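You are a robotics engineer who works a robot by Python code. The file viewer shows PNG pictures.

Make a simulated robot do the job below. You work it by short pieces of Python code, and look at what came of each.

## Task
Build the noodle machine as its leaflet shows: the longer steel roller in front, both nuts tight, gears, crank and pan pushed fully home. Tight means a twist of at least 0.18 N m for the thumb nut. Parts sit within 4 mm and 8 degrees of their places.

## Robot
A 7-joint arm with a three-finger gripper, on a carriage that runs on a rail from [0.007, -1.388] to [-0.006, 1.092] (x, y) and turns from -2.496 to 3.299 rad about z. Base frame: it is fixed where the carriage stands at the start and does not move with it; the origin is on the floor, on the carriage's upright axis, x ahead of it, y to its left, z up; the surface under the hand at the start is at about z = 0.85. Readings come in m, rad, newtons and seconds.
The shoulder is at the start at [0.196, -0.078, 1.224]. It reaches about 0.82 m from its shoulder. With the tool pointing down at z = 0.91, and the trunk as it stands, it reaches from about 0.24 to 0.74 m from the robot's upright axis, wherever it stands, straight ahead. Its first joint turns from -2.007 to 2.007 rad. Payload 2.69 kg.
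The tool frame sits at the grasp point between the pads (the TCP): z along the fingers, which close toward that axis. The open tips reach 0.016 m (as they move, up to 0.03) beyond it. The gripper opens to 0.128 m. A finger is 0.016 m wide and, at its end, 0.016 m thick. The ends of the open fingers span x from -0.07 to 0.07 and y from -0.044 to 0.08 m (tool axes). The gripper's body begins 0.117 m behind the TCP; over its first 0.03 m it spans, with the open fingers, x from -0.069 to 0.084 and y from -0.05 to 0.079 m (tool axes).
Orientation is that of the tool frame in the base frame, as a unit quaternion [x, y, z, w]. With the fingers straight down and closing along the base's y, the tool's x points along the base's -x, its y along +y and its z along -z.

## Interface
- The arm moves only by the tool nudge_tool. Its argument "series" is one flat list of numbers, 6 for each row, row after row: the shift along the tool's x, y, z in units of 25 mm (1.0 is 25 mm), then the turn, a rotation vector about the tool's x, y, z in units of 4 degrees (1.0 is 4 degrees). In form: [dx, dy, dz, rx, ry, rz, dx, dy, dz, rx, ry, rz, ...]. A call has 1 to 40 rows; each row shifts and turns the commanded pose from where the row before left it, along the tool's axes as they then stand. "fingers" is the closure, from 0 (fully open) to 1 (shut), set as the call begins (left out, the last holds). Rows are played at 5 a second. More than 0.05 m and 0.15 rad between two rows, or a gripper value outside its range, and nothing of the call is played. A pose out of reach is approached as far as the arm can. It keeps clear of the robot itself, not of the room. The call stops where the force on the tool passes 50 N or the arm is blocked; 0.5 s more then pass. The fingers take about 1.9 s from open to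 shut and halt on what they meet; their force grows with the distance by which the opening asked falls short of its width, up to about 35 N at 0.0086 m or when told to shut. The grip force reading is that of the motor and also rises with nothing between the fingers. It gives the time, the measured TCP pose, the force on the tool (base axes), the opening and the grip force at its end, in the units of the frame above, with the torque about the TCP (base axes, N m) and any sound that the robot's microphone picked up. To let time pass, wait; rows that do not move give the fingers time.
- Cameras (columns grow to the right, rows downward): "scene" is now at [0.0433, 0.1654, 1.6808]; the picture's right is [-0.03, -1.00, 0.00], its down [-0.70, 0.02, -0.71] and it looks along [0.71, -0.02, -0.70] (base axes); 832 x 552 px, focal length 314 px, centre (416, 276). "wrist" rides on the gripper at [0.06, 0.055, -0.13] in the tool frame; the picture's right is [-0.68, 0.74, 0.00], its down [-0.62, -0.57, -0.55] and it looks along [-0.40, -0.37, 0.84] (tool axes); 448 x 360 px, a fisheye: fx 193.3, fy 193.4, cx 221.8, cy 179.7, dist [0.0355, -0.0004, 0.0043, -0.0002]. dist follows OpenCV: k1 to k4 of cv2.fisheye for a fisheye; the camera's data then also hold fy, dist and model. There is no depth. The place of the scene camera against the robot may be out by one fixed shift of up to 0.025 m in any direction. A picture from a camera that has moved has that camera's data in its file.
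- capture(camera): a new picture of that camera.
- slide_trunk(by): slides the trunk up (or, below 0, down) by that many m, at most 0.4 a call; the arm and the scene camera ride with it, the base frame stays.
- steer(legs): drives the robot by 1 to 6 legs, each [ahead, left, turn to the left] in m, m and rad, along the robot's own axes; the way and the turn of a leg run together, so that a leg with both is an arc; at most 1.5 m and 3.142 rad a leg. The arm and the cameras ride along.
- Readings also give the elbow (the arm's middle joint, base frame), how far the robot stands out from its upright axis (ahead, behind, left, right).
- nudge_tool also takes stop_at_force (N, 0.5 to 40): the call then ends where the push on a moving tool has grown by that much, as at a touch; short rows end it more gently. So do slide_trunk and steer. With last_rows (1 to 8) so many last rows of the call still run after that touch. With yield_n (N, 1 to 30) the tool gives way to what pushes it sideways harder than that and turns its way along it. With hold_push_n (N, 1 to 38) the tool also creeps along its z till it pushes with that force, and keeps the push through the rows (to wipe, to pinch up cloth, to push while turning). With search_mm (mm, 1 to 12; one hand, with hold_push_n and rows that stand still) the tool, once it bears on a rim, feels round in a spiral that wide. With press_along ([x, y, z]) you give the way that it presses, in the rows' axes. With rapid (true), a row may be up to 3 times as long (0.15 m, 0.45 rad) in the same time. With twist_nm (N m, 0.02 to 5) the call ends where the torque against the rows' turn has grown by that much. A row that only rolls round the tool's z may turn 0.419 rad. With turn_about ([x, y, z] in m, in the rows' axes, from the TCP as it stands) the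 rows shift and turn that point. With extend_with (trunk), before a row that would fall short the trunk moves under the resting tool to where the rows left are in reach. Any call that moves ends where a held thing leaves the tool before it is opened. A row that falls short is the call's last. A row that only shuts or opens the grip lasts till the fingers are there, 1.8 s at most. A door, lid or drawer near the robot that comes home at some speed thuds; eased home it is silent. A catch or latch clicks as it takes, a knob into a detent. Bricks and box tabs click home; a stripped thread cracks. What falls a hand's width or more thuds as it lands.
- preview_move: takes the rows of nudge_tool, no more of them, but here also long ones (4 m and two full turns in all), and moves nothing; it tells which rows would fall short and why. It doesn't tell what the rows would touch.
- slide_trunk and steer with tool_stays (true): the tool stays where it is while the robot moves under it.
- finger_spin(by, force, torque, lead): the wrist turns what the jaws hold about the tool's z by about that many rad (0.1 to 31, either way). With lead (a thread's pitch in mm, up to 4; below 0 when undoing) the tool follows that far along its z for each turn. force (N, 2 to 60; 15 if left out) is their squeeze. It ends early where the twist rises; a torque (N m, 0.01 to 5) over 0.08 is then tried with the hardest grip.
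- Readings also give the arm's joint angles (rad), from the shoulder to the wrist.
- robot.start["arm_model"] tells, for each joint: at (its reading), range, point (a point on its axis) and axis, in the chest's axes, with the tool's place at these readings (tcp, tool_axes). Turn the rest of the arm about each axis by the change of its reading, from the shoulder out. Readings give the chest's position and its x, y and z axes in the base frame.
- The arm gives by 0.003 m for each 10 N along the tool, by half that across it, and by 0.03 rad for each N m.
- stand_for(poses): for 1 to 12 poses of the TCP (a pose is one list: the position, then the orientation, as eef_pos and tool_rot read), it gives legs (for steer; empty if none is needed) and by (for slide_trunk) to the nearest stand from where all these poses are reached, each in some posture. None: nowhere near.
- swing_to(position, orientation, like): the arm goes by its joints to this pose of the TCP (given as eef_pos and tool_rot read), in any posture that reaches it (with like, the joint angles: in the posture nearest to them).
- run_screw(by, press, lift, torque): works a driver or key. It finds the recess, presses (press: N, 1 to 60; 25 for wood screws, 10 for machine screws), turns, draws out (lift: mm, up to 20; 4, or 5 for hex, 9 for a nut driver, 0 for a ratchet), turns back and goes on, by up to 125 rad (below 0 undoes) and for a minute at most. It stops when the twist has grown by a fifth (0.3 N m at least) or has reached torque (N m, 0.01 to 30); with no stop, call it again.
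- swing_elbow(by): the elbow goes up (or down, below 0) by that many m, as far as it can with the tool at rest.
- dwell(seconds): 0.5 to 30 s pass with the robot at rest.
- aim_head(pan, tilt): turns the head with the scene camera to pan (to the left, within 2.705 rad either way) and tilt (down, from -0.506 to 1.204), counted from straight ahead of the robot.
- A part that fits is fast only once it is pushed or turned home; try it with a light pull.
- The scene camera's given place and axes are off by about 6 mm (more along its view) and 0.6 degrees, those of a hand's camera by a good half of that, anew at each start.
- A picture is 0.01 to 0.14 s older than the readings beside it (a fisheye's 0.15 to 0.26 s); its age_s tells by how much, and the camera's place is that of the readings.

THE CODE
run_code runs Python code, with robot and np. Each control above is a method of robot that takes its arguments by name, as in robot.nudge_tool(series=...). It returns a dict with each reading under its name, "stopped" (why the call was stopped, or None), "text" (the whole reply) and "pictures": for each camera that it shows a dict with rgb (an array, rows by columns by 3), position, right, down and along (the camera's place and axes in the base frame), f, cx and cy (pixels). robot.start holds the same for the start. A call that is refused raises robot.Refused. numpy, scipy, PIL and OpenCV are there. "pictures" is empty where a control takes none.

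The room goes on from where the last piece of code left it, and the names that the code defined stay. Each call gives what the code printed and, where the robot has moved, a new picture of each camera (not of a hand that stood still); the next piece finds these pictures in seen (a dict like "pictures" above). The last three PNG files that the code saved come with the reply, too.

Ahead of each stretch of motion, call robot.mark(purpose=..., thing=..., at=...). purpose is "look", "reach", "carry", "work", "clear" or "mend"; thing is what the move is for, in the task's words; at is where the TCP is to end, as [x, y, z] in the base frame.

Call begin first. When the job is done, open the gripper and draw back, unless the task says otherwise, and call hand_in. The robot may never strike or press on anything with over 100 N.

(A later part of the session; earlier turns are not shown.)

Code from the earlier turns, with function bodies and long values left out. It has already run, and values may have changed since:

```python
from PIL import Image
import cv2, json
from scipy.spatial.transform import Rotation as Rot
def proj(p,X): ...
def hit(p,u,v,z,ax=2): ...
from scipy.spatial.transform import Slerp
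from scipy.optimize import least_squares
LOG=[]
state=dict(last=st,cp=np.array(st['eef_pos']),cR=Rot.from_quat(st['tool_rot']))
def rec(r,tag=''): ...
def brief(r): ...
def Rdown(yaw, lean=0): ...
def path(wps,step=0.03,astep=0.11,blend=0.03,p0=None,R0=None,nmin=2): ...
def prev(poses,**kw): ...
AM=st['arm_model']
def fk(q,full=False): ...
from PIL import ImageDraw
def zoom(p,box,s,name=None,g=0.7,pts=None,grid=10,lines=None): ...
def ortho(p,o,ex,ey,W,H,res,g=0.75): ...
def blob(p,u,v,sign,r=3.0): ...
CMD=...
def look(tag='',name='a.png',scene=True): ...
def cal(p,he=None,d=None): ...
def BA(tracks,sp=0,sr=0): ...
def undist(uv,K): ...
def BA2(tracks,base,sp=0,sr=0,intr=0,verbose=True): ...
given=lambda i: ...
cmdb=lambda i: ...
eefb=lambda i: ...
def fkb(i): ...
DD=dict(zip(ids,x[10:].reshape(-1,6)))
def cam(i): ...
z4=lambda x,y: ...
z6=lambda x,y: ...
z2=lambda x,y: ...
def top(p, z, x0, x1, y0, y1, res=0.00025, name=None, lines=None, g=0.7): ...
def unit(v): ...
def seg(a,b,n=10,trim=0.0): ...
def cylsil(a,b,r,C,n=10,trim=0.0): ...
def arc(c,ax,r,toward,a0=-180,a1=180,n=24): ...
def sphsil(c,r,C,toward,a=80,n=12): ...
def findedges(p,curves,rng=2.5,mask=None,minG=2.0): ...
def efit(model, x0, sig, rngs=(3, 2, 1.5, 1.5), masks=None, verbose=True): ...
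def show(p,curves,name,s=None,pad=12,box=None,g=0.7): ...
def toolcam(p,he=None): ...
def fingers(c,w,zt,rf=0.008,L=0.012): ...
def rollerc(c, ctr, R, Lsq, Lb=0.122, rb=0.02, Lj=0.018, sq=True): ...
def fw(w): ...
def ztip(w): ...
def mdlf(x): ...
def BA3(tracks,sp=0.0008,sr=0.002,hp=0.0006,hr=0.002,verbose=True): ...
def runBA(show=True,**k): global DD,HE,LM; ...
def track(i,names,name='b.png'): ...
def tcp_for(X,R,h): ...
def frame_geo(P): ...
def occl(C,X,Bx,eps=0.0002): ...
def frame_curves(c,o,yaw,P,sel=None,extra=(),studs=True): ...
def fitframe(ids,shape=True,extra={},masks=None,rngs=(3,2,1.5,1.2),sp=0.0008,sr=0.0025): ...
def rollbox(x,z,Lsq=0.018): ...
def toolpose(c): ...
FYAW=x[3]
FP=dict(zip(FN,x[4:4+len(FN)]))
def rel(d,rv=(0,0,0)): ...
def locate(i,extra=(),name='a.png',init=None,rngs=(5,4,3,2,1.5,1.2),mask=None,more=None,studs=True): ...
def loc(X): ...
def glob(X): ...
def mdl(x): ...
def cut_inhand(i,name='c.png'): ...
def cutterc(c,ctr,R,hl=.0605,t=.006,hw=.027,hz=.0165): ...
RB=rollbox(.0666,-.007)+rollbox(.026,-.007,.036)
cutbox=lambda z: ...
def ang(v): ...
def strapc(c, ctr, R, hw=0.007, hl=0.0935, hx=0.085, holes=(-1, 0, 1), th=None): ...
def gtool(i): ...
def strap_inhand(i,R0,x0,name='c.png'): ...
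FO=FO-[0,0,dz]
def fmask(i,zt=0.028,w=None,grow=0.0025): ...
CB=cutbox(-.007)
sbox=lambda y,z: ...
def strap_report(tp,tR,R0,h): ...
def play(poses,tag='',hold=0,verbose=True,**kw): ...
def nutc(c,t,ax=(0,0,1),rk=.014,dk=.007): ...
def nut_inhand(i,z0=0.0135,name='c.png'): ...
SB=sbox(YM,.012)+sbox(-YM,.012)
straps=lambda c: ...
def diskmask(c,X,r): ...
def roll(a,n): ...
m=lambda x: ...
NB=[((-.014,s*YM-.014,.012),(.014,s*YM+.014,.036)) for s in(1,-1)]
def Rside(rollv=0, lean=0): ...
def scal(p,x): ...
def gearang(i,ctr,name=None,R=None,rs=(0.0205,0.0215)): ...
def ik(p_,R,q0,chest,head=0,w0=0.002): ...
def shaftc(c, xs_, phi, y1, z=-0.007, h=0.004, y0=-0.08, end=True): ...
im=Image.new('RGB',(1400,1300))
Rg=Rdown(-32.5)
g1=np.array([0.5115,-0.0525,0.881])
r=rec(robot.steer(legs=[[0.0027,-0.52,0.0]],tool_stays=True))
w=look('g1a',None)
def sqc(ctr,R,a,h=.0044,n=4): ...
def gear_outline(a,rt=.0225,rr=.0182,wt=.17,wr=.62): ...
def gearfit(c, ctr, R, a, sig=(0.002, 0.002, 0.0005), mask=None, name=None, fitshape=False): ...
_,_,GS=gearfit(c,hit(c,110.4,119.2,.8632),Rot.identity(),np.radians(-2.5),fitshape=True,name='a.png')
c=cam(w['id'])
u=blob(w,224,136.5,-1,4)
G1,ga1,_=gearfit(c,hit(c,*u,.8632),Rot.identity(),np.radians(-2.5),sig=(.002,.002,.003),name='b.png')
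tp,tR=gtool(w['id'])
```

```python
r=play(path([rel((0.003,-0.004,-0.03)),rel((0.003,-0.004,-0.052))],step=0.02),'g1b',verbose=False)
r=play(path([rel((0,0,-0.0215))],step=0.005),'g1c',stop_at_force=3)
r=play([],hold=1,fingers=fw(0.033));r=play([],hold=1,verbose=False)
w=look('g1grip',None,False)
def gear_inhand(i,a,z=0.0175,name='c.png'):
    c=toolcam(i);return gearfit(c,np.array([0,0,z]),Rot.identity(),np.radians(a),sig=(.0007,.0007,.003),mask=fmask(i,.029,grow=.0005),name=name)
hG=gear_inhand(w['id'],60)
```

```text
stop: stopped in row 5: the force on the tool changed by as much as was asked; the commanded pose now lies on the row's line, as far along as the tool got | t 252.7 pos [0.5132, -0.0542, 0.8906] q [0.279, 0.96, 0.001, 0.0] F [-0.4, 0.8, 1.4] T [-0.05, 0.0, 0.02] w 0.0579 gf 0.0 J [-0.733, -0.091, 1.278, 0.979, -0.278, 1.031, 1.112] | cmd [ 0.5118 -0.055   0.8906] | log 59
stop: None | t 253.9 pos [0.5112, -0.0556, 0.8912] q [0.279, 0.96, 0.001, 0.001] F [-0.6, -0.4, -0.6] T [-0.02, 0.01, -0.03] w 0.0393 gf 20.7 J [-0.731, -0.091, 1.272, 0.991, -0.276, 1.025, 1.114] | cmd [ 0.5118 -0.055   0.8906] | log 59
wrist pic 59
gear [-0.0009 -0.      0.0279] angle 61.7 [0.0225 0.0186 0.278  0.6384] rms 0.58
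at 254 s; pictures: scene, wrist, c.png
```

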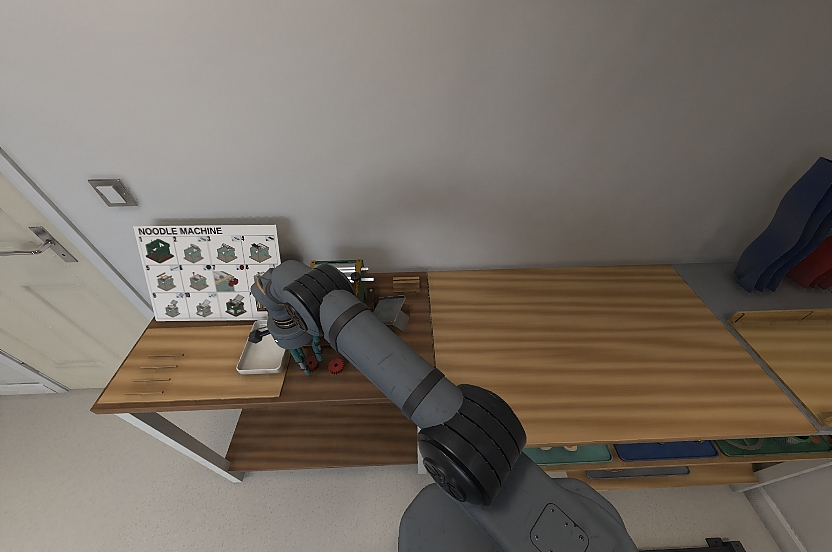

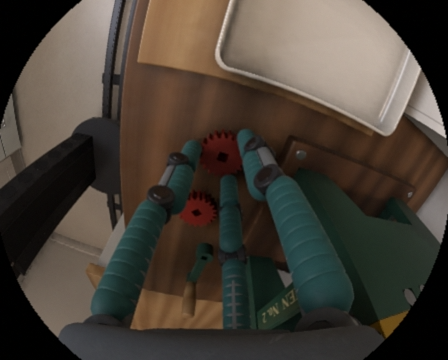

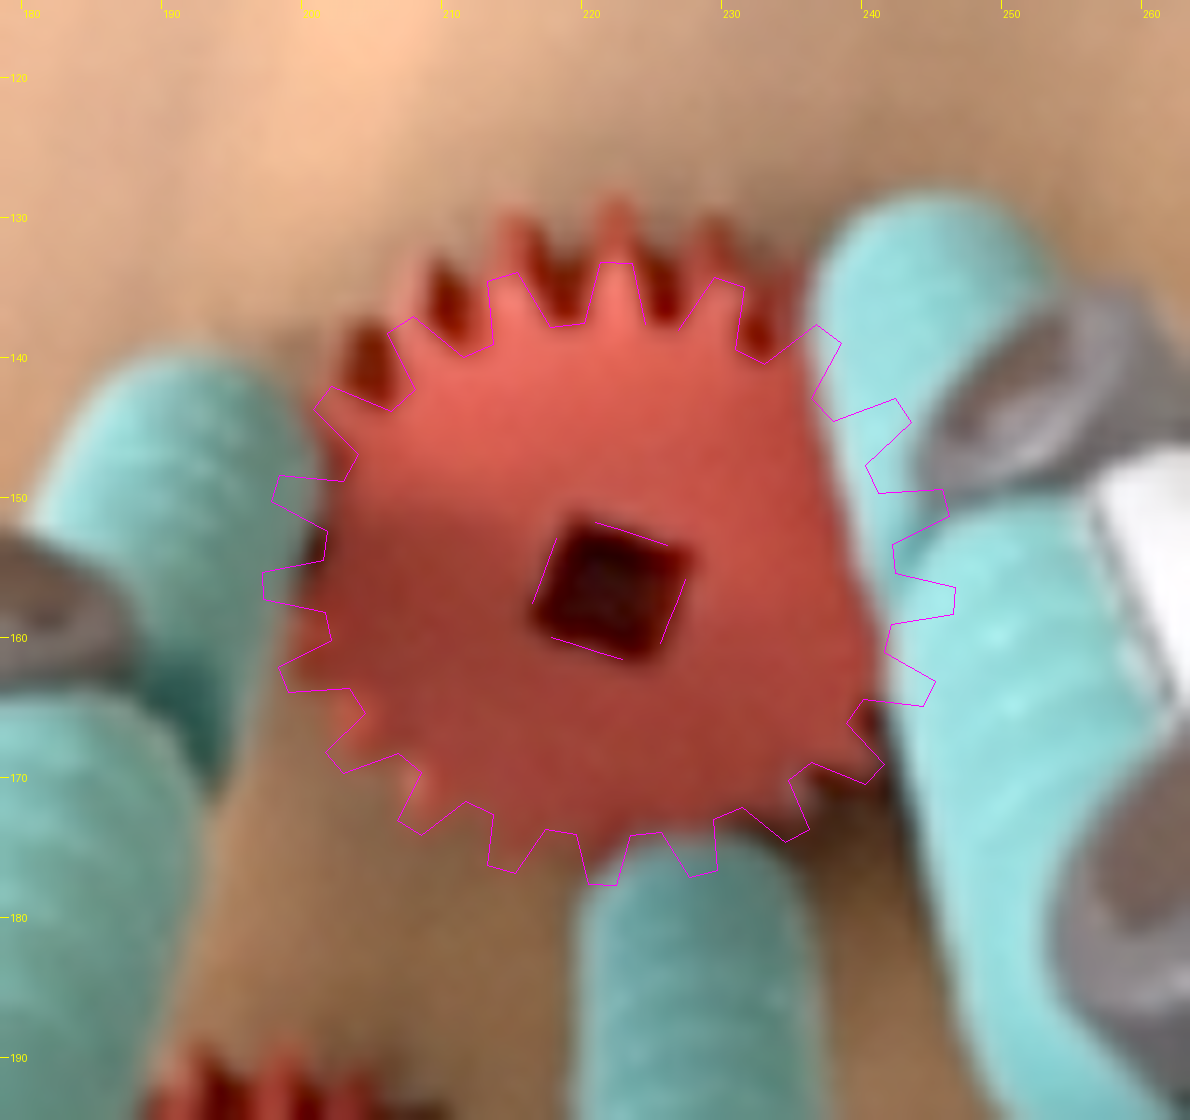

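```python
robot.mark(purpose='mend',thing='first gear',at=(state['cp']-[0,0,.010]).tolist())
r=play([],hold=1,fingers=fw(0.054))
r=play(path([rel((0.0005,-0.0004,-0.0095))],step=0.004),'g1d',stop_at_force=5)
if r['eef_pos'][2]<0.8845:
    r=play([],hold=1,fingers=fw(0.032));r=play([],hold=1,verbose=False)
    w=look('g1grip',None,False);hG=gear_inhand(w['id'],61,0.019)
```

```text
stop: None | t 255.0 pos [0.5113, -0.0556, 0.8912] q [0.279, 0.96, 0.001, 0.001] F [-0.5, 0.2, -0.2] T [0.0, -0.01, -0.02] w 0.0536 gf 0.0 J [-0.731, -0.091, 1.272, 0.991, -0.276, 1.025, 1.114] | cmd [ 0.5118 -0.055   0.8906] | log 60
stop: None | t 256.3 pos [0.513, -0.054, 0.8811] q [0.279, 0.96, 0.002, 0.001] F [-0.5, 0.1, -0.2] T [-0.02, -0.03, 0.01] w 0.0536 gf 0.0 J [-0.733, -0.089, 1.3, 0.976, -0.272, 1.007, 1.121] | cmd [ 0.5123 -0.0554  0.8811] | log 60
stop: None | t 257.5 pos [0.513, -0.0539, 0.8807] q [0.279, 0.96, 0.002, 0.001] F [-0.2, -0.4, -0.1] T [0.03, -0.01, 0.03] w 0.0395 gf 23.4 J [-0.733, -0.089, 1.302, 0.974, -0.271, 1.009, 1.119] | cmd [ 0.5123 -0.0554  0.8811] | log 60
wrist pic 60
gear [-0.0014 -0.0003  0.0181] angle 62.8 [0.0225 0.0186 0.278  0.6384] rms 0.58
at 258 s; pictures: scene, wrist, c.png
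```

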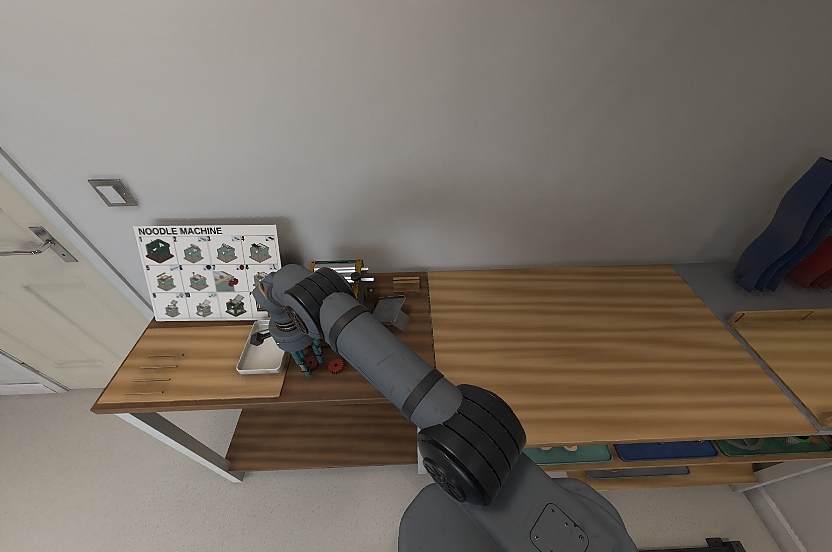

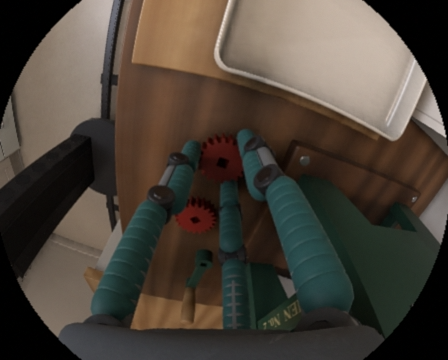

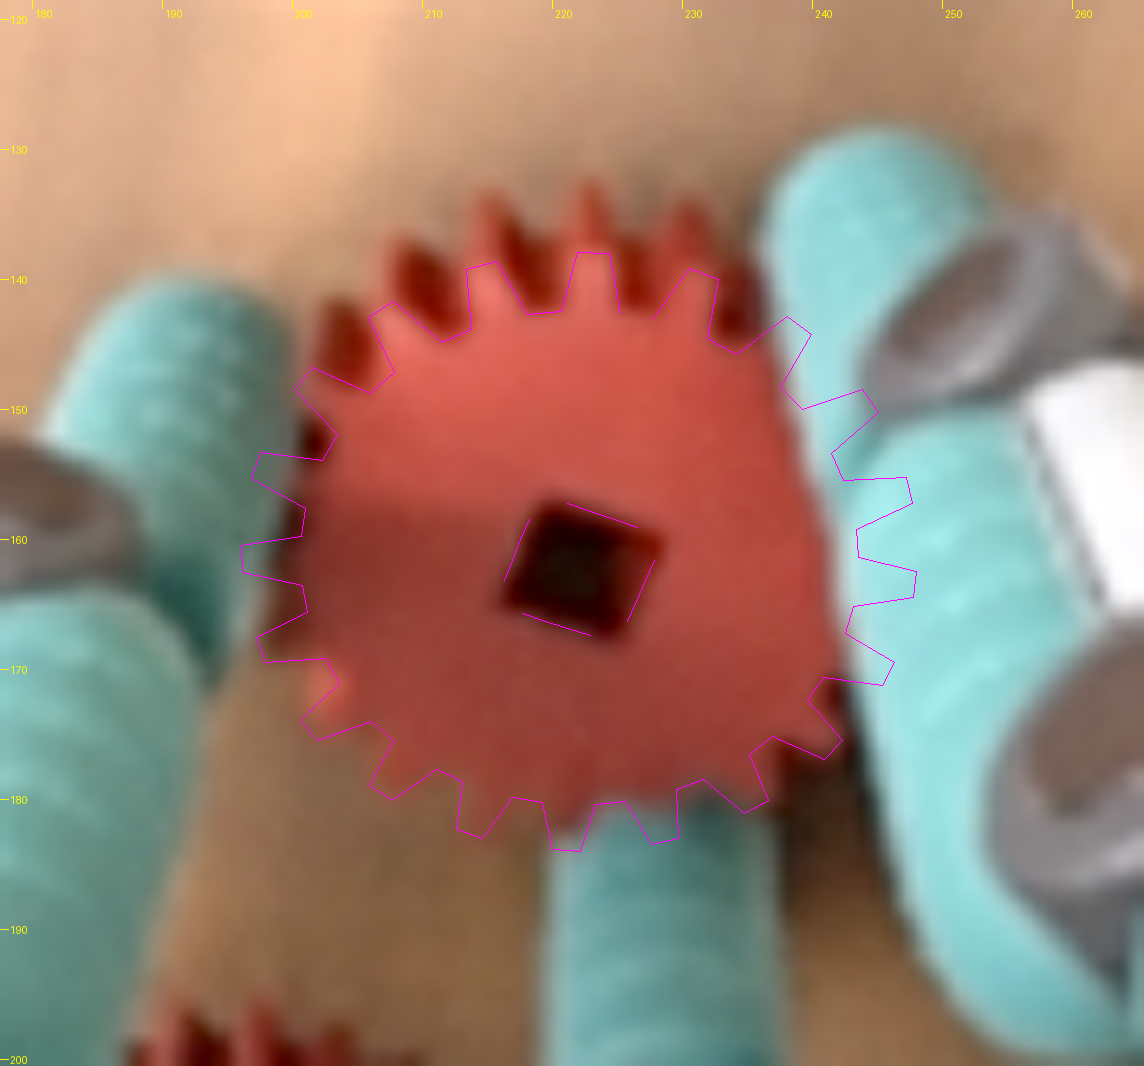

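```python
rho=52-62.5;Rs=Rside(rho,1.2);R0_=state['cR'];sl=Slerp([0,1],Rot.concatenate([R0_,Rs]))
P=path([rel((-0.005,0,0.08)),((0.52,-0.22,1.04),sl(0.45)),((0.58,-0.295,1.03),sl(0.8)),((0.665,-0.295,1.02),Rs)],blend=0.04)
pr=prev(P);assert 'every row' in pr['text']
robot.mark(purpose='carry',thing='first gear',at=glob((FP['s4'],-0.128,-.007)).tolist())
r=play(P,'g1carry',fingers=fw(0.027))
r=rec(robot.slide_trunk(by=-0.232,tool_stays=True));print(r['text'])
```

```text
every row is in reach
stop: None | t 262.5 pos [0.6656, -0.2958, 1.0178] q [-0.055, 0.706, 0.703, 0.072] F [-0.5, -0.4, -0.7] T [-0.04, 0.01, 0.0] w 0.0392 gf 33.9 J [0.6, -0.665, 1.721, 0.651, 1.059, 1.826, -1.557] | cmd [ 0.665 -0.295  1.02 ] | log 61
time: 266.9
eef_pos: [0.6657, -0.2955, 1.0186]
tool_rot: [-0.057, 0.704, 0.705, 0.071]
ft_force: [0.4, 0.0, -1.5]
torque: [-0.05, -0.02, -0.02]
gripper_width: 0.0392
finger_force: 34.4
joint angles: [0.834, -0.951, 1.134, 0.949, 1.1, 1.752, -1.241]
elbow: [0.444, -0.5996, 1.1031]
trunk travel left (down, up): [-0.627, 0.363]
robot x, y, heading: [-0.0, -0.5181, -0.003]
stands out: [0.725, 0.218, 1.819, 1.083]
chest position: [0.0024, -0.5159, 1.0122]
chest axes: [[1.0, -0.0015, -0.0002], [0.0015, 1.0, -0.0001], [0.0002, 0.0001, 1.0]]
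head pan, tilt: [-0.031, 0.782]
at 267 s; pictures: scene, wrist
```

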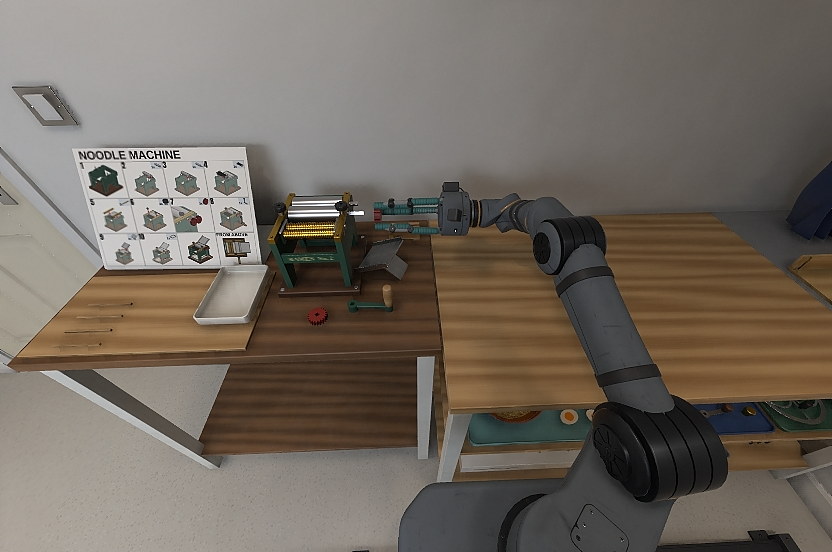

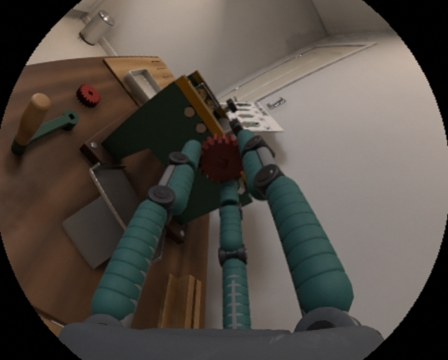

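```python
w=look('g1side',None);ISIDE=w['id']
hg=np.array([-0.001,0,0.030]);tip=glob((FP['s4'],-0.0955,-.007))
for lean in (0.6,1.0,1.4,1.8,2.4):
    Rs=Rside(rho,lean);print(lean,end=' ')
    pr=prev([(tcp_for(tip+[0,d,0],Rs,hg),Rs) for d in(-0.05,-0.003,0.018)])
    if 'every row' in pr['text']: break
```

```text
wrist pic 61
0.6 every row is in reach
at 267 s; pictures: scene, wrist
```

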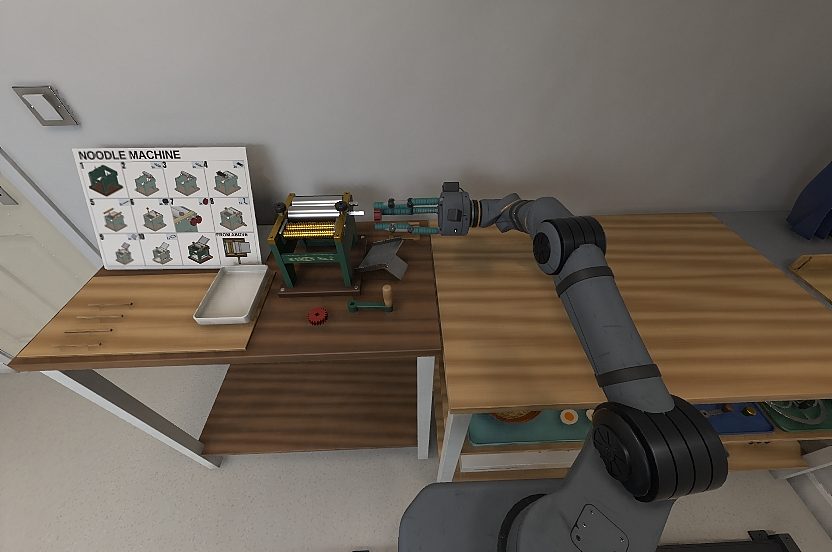

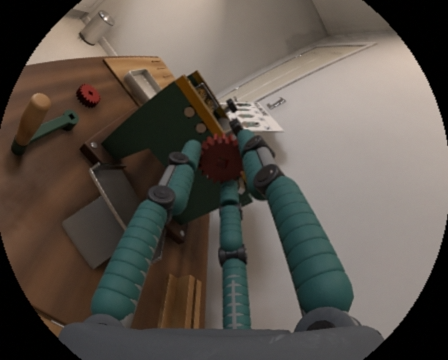

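```python
Rs=Rside(rho,1.2)
r=play(path([(tcp_for(tip+[0,-0.066,-0.006],Rs,hg),Rs)],step=0.015),'g1st',hold=3);w=look('g1st',None)
hG=gear_inhand(w['id'],62.5,0.018,'c.png')
c=cam(w['id']);tp,tR=gtool(w['id']);print(tp-state['cp'],(tR*state['cR'].inv()).as_rotvec())
zoom(w,(110,20,290,200),7,'a.png',g=.5)
sel=frame_curves(c,FO,FYAW,FP,extra=RB+CB+SB+NB,studs=False)
show(c,frame_curves(c,FO,FYAW,FP,sel,studs=False)+straps(c)+shaftc(c,FP['s4'],np.radians(52),-.0955)+shaftc(c,FP['s3'],np.radians(33),-.115),'b.png',box=(150,40,270,160),s=10,g=.5)
```

```text
stop: None | t 269.2 pos [0.7434, -0.3094, 0.9942] q [-0.056, 0.704, 0.705, 0.072] F [0.0, 0.1, -1.3] T [-0.04, 0.0, 0.01] w 0.0392 gf 34.5 J [0.305, -0.26, 1.431, 0.393, 0.934, 1.946, -1.068] | cmd [ 0.7422 -0.3092  0.9939] | log 63
wrist pic 63
gear [-0.001   0.      0.0178] angle 62.6 [0.0225 0.0186 0.278  0.6384] rms 0.65
[-0.0015  0.0014 -0.0013] [ 0.0014  0.0007 -0.0016]
at 269 s; pictures: scene, wrist, c.png, a.png, b.png
```

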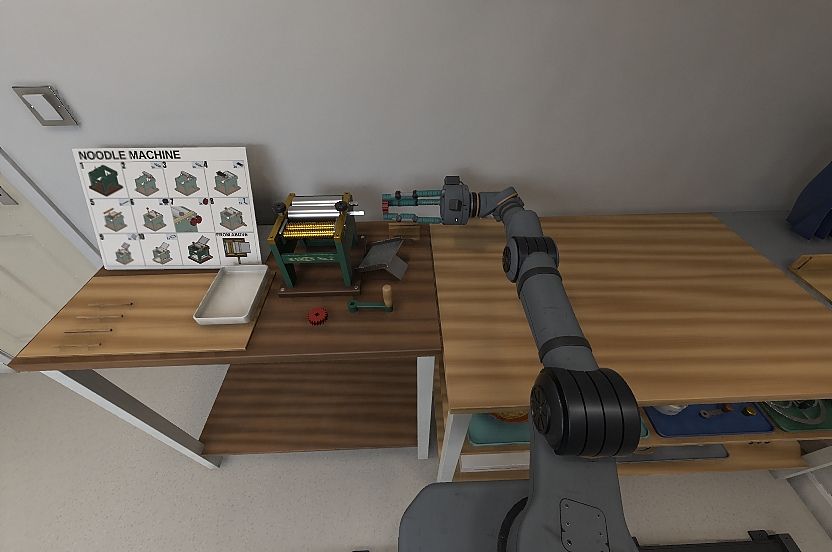

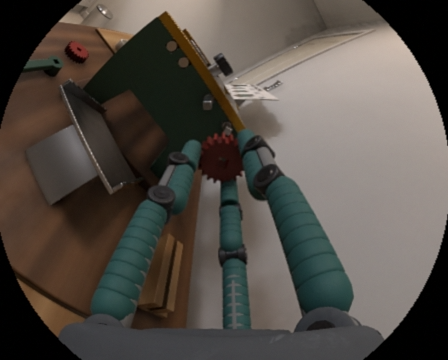

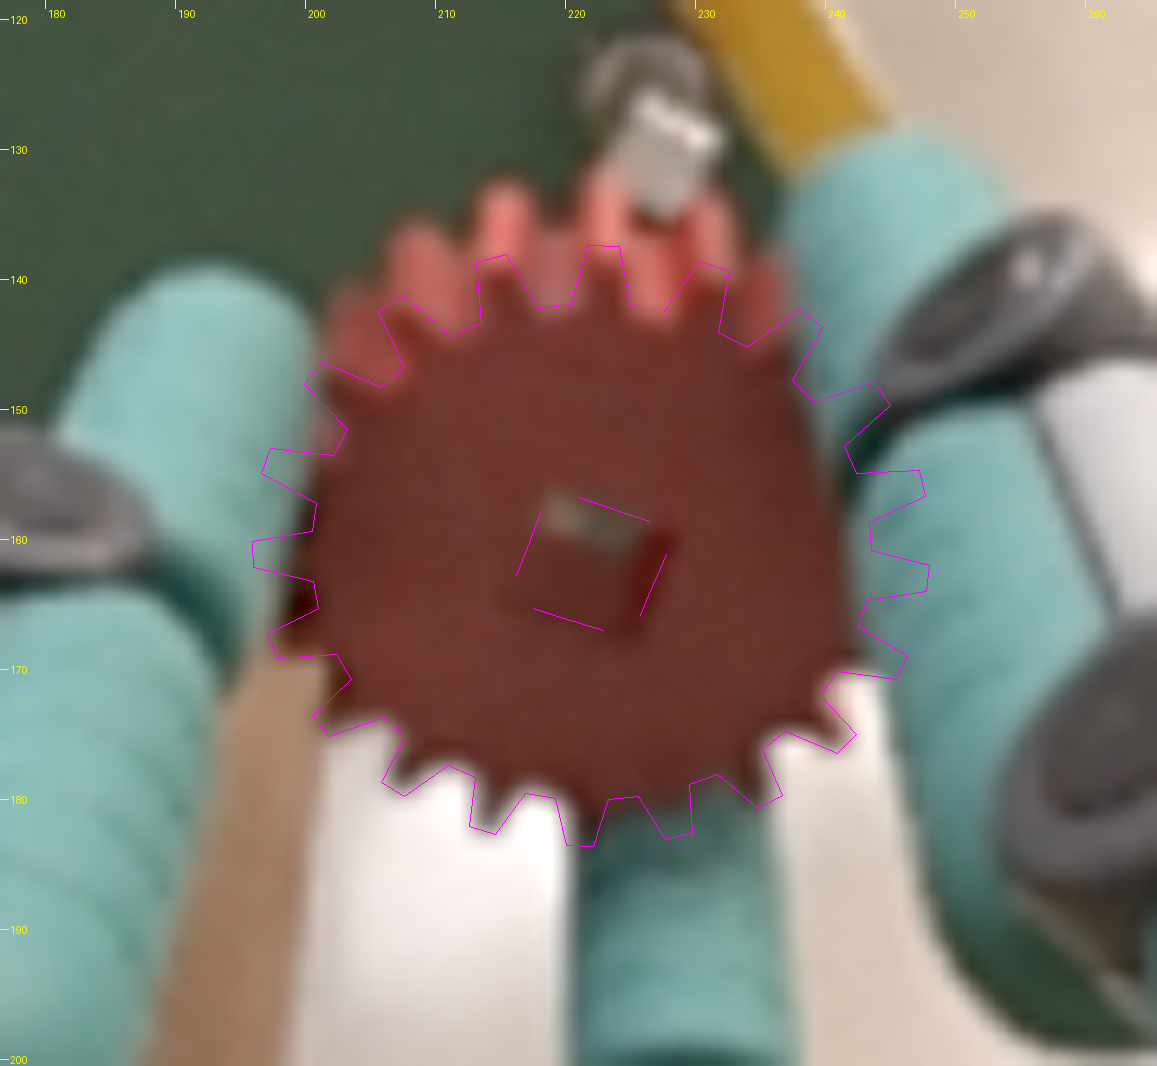

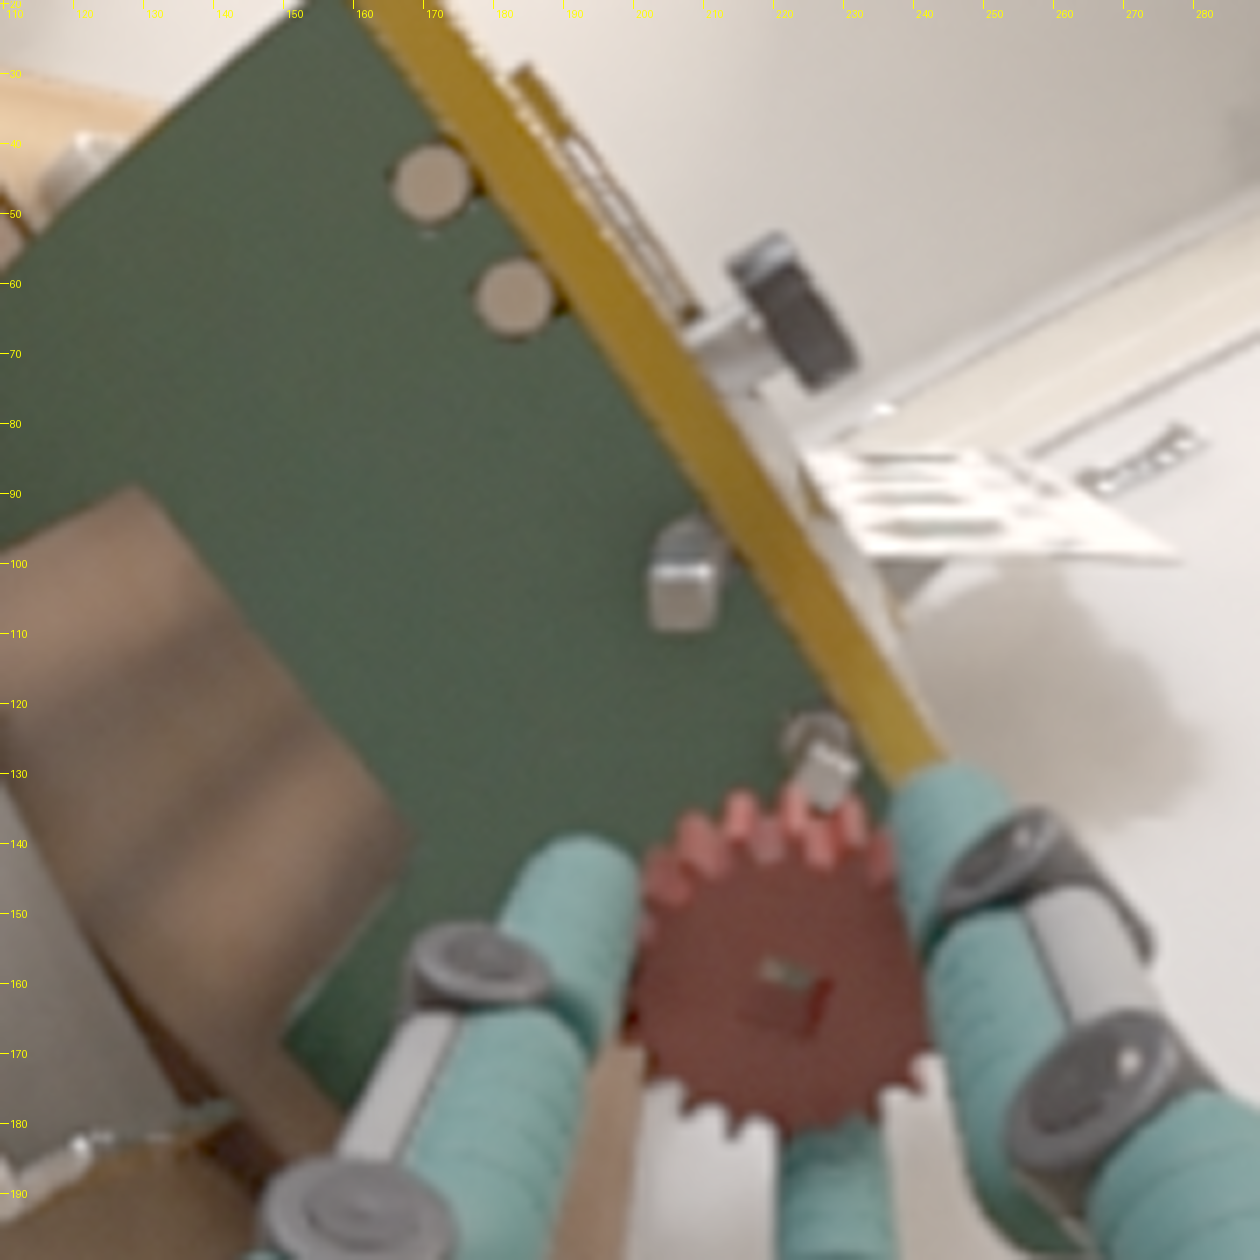

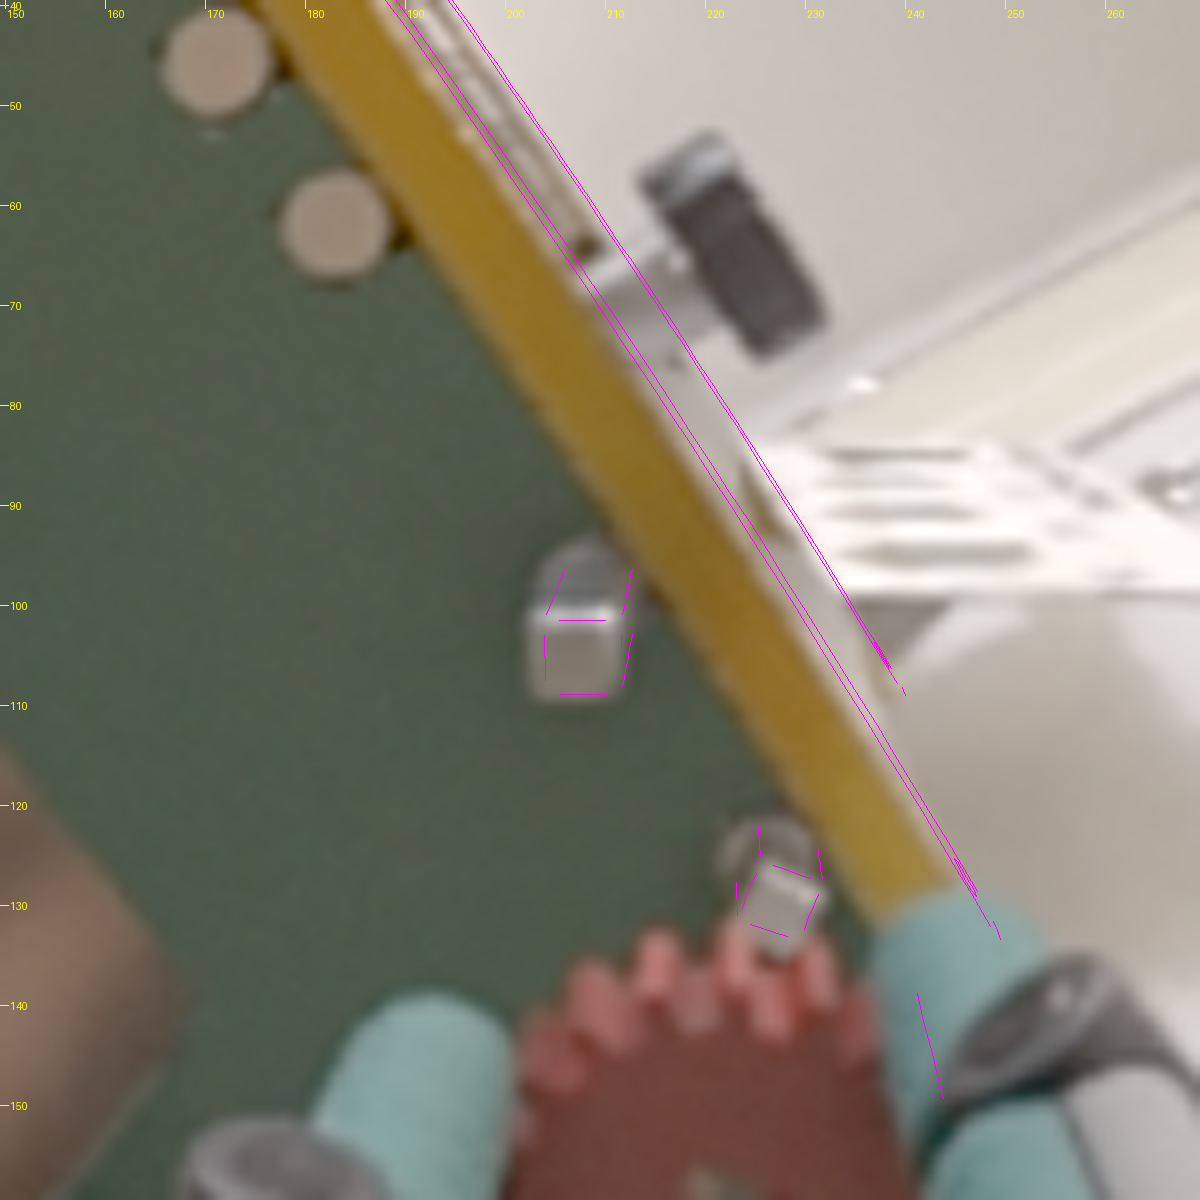

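```python
def sidec(c,A=None):
    A=ARCH if A is None else A;y=-FP['wo'];out=[seg((-.094,y,0),(.094,y,0),40,.03),seg((FP['xf'],y,-.002),(FP['xf'],y,-.075),16),seg((-.094,y,.002),(-.094,y,.010),3),seg((.015,y+.005,.012),(.09,y+.005,.012),10)]
    out+=[arc((FP[k],-.0775,-.007),(0,1,0),.006,(1,0,0),n=20) for k in('s1','s2')]
    out+=[seg((A[0],y,A[2]),(A[1],y,A[2]),14,.08),seg((A[0],y+.007,A[2]-.004),(A[0],y+.007,A[2]-.03),8)]
    return [glob(o) for o in out]
c=cam(63);print(loc(hit(c,128.5,89,FO[1]-FP['wo'],1)),loc(hit(c,169,139.5,FO[1]-FP['wo'],1)))
a_,b_=loc(hit(c,128.5,89,FO[1]-FP['wo'],1)),loc(hit(c,169,139.5,FO[1]-FP['wo'],1));ARCH=[a_[0],b_[0],(a_[2]+b_[2])/2]
def m(x):
    c=cal(63,None,x[:6]);return [(c,sidec(c,x[6:9]))]
gm=lambda i:fmask(i,.03)|diskmask(toolcam(1),[0,0,.024],.0245)
x=efit(m,np.r_[np.zeros(6),ARCH],[.002]*3+[.004]*3+[.003]*3,rngs=(3,2,1.5,1.2),masks=[gm(63)]);DD[63]=x[:6];ARCH=x[6:9];c=cam(63)
show(*m(x)[0],'b.png',g=.5)
def sideortho(c,xc_,y,half=.014,res=.00005):
    n=int(2*half/res);im=Image.fromarray(ortho(c,glob((xc_-half,y,-.007+half)),Rot.from_euler('z',FYAW).apply([1,0,0]),(0,0,-1),n,n,res,g=.7));return im,n,res
def drawsq(im,n,res,phi,dx=0,dz=0,h=.004):
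    pts=[(n/2+(dx-h*2**.5*np.cos(a))/res,n/2-(dz+h*2**.5*np.sin(a))/res) for a in np.radians(phi+np.array([45,135,225,315,405]))];ImageDraw.Draw(im).line(pts,fill='cyan')
sheet=Image.new('RGB',(1120,1120))
for k,(xs_,y,ph) in enumerate([(FP['s3'],-.115,33),(FP['s4'],-.0965,57)]):
    im,n,res=sideortho(c,xs_,y);sheet.paste(im,(k*560,0));drawsq(im,n,res,ph);sheet.paste(im,(k*560,560))
sheet.save('a.png')
tp,tR=gtool(63);print(tp-state['cp'],(tR*state['cR'].inv()).as_rotvec(),loc(tp+tR.apply(hg)))
```

```text
[-0.0464 -0.0764 -0.0845] [ 0.041  -0.0768 -0.0839]
fit [0.00104, -0.00049, 0.00057, 0.00181, -0.00125, -0.00136, -0.04747, 0.04098, -0.08223] sd [0.00082, 0.00078, 0.00084, 0.00348, 0.00133, 0.0034, 0.00042, 0.003, 0.00031] med px 0.12 n 125
[-0.0003  0.0009 -0.0004] [ 0.0032 -0.0006 -0.003 ] [ 0.0661 -0.1606 -0.0133]
at 269 s; pictures: b.png, a.png
```

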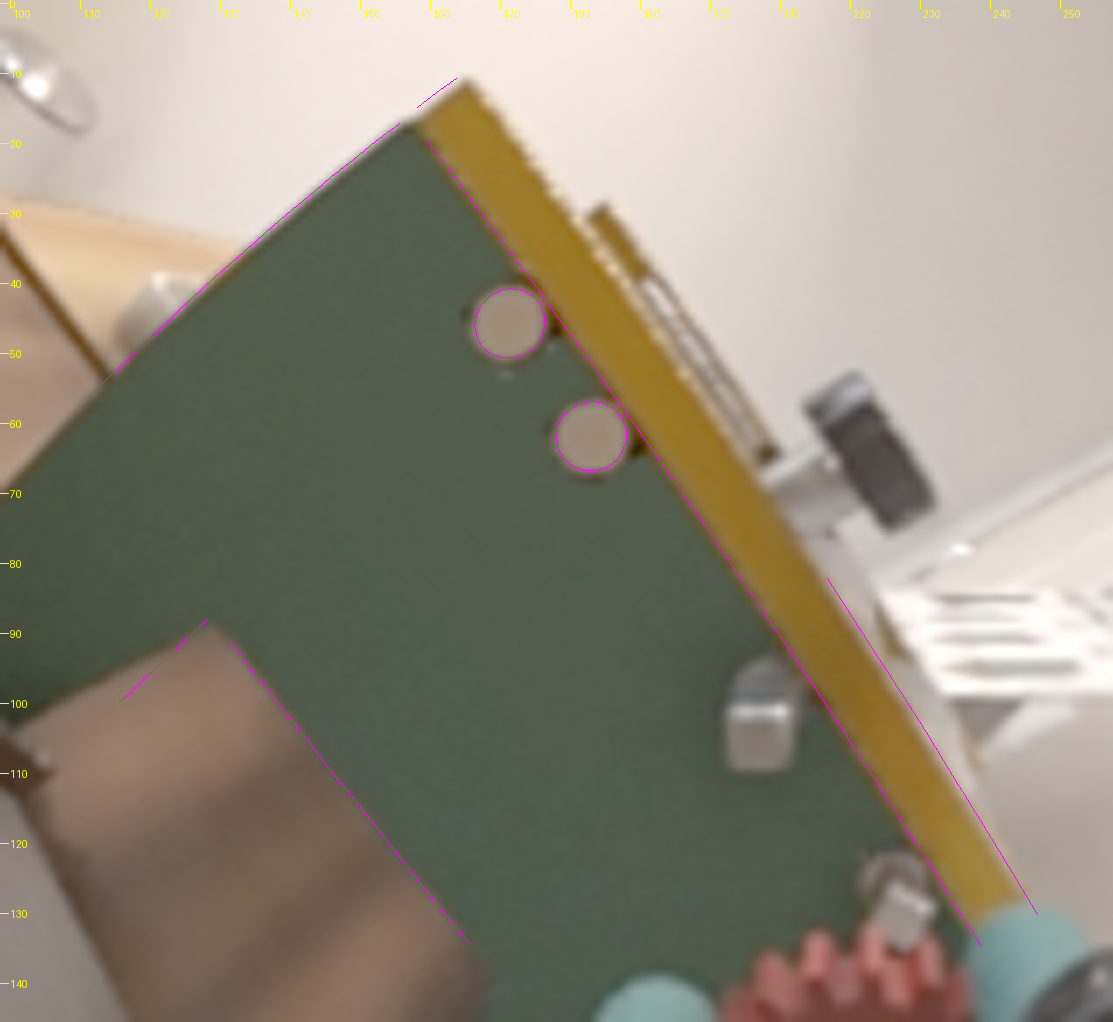

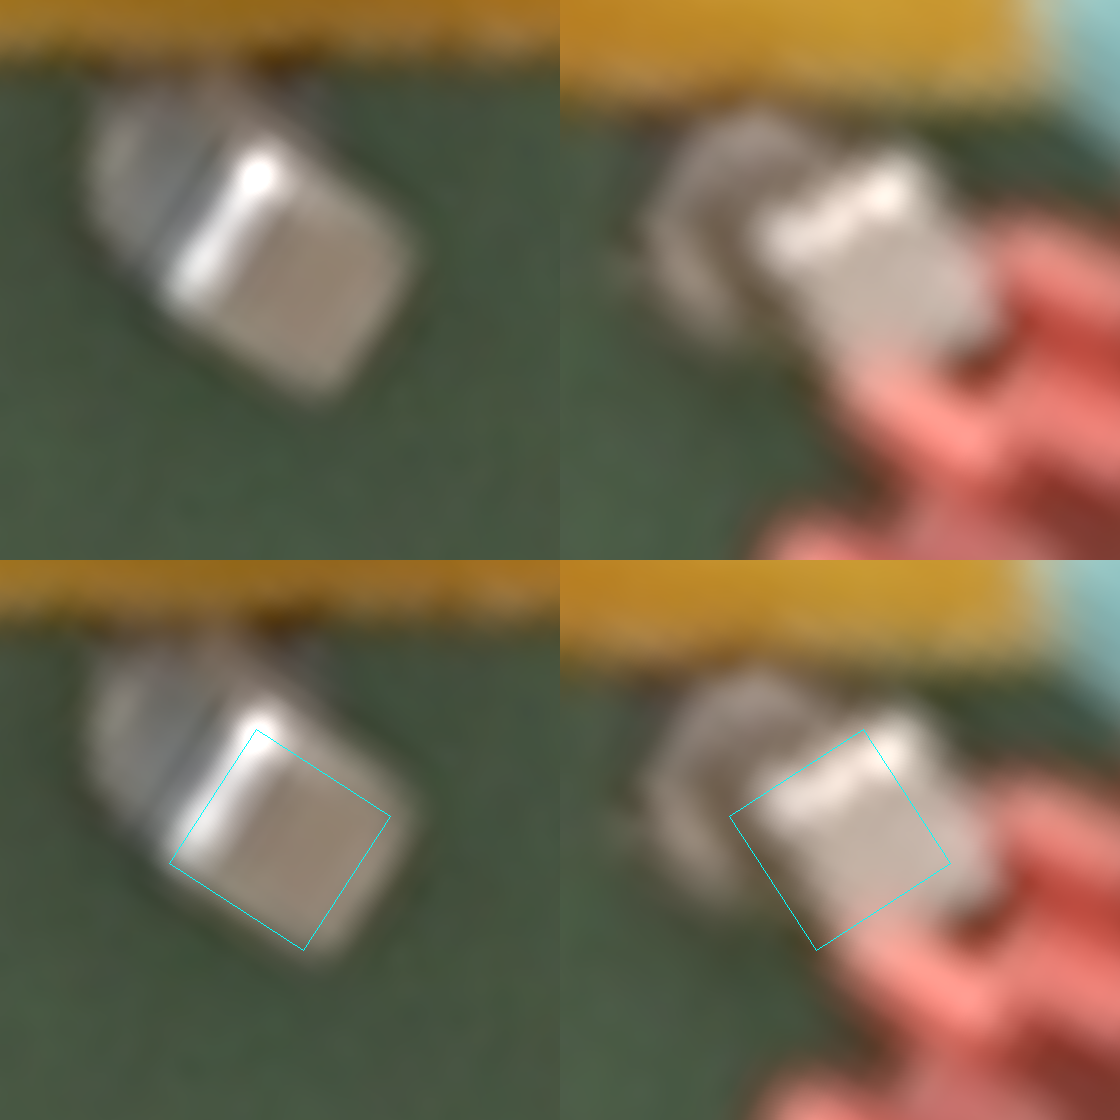

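```python
def endsq(xc_,y,z,phi,h=.0041):
    cs=[np.array([xc_-h*2**.5*np.cos(a),y,z+h*2**.5*np.sin(a)]) for a in phi+np.radians([45,135,225,315])]
    return [glob(seg(cs[k],cs[(k+1)%4],6,.2)) for k in range(4)]
def sidec(c,A):
    y=-FP['wo'];out=[seg((-.094,y,0),(.094,y,0),40,.03),seg((A[0],y,-.002),(A[0],y,-.075),16)]
    out+=[arc((FP[k]+A[1],-.0775,A[2]),(0,1,0),.0061,(1,0,0),n=20) for k in('s1','s2')]
    out+=[seg((-.044,y,A[3]),(.038,y,A[3]),14,.05)]
    return [glob(o) for o in out]
def m(x):
    c=cal(63,None,x[:6]);return [(c,sidec(c,x[6:10])+endsq(*x[10:14])+[endsq(*x[14:18])[k] for k in(0,3)]+[glob(arc((x[14],-.079,x[16]),(0,1,0),.006,(-1,0,.5),-70,70,8))])]
x0=np.r_[DD[63],FP['xf'],0,-.007,-.0822,FP['s3']+.0003,-.115,-.007,np.radians(33),FP['s4']+.0007,-.0965,-.007,np.radians(57)]
x=efit(m,x0,[.002]*3+[.004]*3+[.0007,.0005,.0004,.002]+[.0005,.001,.0004,.1]*2,rngs=(2,1.5,1.2),masks=[fmask(63,.03)]);DD[63]=x[:6];SA=x[6:10];SF=x[10:14];SR=x[14:18]
print(np.degrees([SF[3],SR[3]]));show(*m(x)[0],'b.png',g=.5,box=(150,10,260,145))
tp,tR=gtool(63);e=loc(tp+tR.apply(hg));print(e)
def phi_of(tR,a): v=Rot.from_euler('z',-FYAW).apply(tR.apply([np.cos(a),np.sin(a),0]));return np.arctan2(v[2],-v[0])
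print('gear phi',np.degrees(phi_of(tR,hG[1])))
```

```text
fit [0.00052, 0.00131, 2e-05, 0.00273, -9e-05, -0.00162, -0.09357, -0.00022, -0.00708, -0.08167, 0.02628, -0.11558, -0.00732, 0.55504, 0.06739, -0.09607, -0.00654, 0.99432] sd [0.00086, 0.00085, 0.0008, 0.00334, 0.00145, 0.00337, 0.00043, 0.00031, 0.00013, 0.00035, 0.00033, 0.0009, 0.00024, 0.05117, 0.00038, 0.00071, 0.00021, 0.06859] med px 0.11 n 151
[31.8013 56.9704]
[ 0.0656 -0.1588 -0.0138]
gear phi 52.10370065568517
at 269 s; pictures: b.png
```

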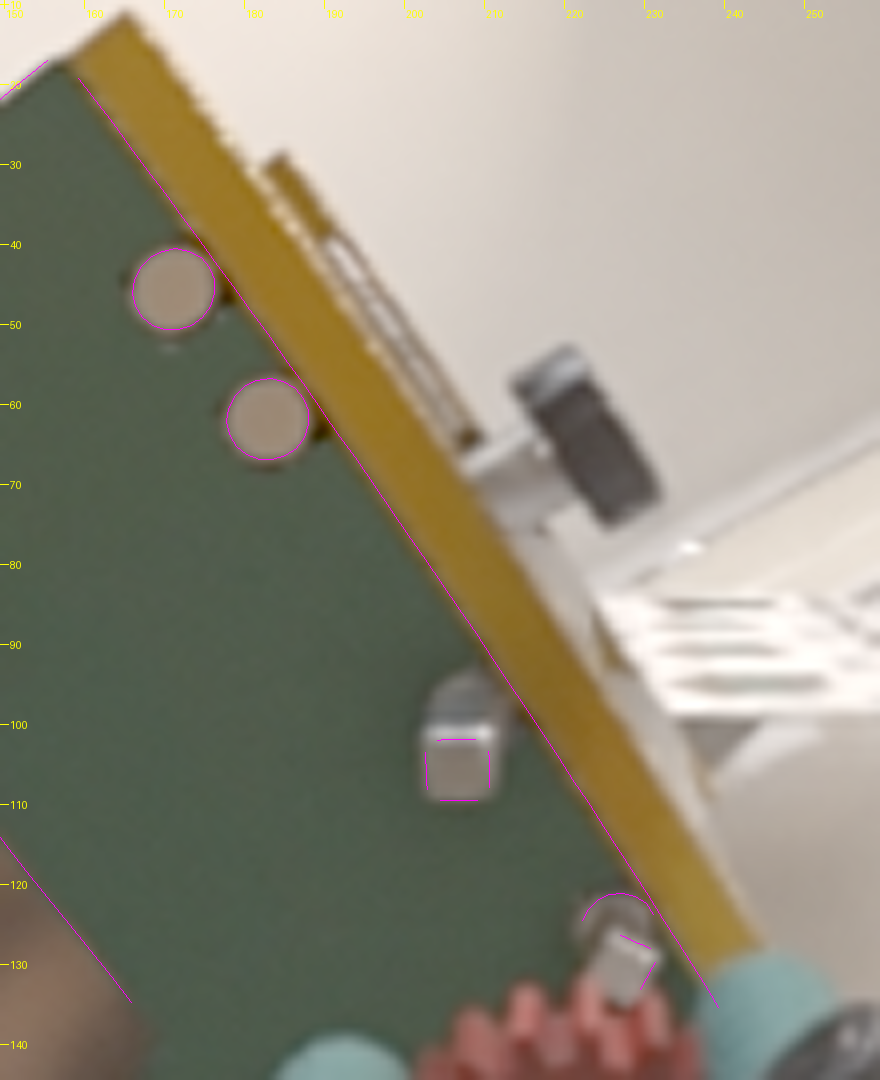

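```python
def RF(v): return Rot.from_euler('z',FYAW).apply(v)
def shift_part(d,droll=0,h=hg):
    R=Rot.from_rotvec(RF([0,np.radians(droll),0]))*state['cR'] if False else state['cR']*Rot.from_euler('z',droll,degrees=True)
    return (state['cp']+state['cR'].apply(h)+RF(d)-R.apply(h),R)
TR_=np.array([.0677,-.1005,-.0066])
r=play(path([shift_part(TR_-e,5)],step=0.015),'g1near',hold=3);w=look('g1near',None)
def sideloc(i,init,front=True,name='b.png',mask=None):
    def m(x):
        c=cal(i,None,init+x);return [(c,sidec(c,SA)+(endsq(*SF) if front else []))]
    x=efit(m,np.zeros(6),[.0012]*3+[.002]*3,rngs=(3,2,1.5,1.2),masks=[gm(i) if mask is None else mask]);DD[i]=init+x;show(*m(x)[0],name,g=.5,pad=25)
    tp,tR=gtool(i);print('true-cmd',tp-CMD[i][0],(tR*CMD[i][1].inv()).as_rotvec());return tp,tR
tp,tR=sideloc(w['id'],DD[63]);e=loc(tp+tR.apply(hg));print(e,np.degrees(phi_of(tR,hG[1])))
zoom(LOG[-1],(325,180,405,235),14,'c.png')
```

```text
stop: None | t 271.1 pos [0.7435, -0.2508, 1.0014] q [-0.028, 0.707, 0.706, 0.042] F [-0.5, -0.5, -0.5] T [-0.03, 0.01, 0.02] w 0.0392 gf 34.8 J [0.236, -0.281, 1.382, 0.468, 1.014, 1.826, -0.951] | cmd [ 0.744  -0.2508  1.0011] | log 65
wrist pic 65
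fit [-0.00084, -9e-05, 0.00157, 0.00035, -0.00059, -1e-05] sd [0.0003, 0.00029, 0.00026, 0.00149, 0.00109, 0.00157] med px 0.10 n 123
true-cmd [-0.0016  0.0019 -0.0007] [ 0.0037 -0.0043 -0.0027]
[ 0.0669 -0.1013 -0.0064] 56.82463419636683
at 271 s; pictures: scene, wrist, b.png, c.png
```

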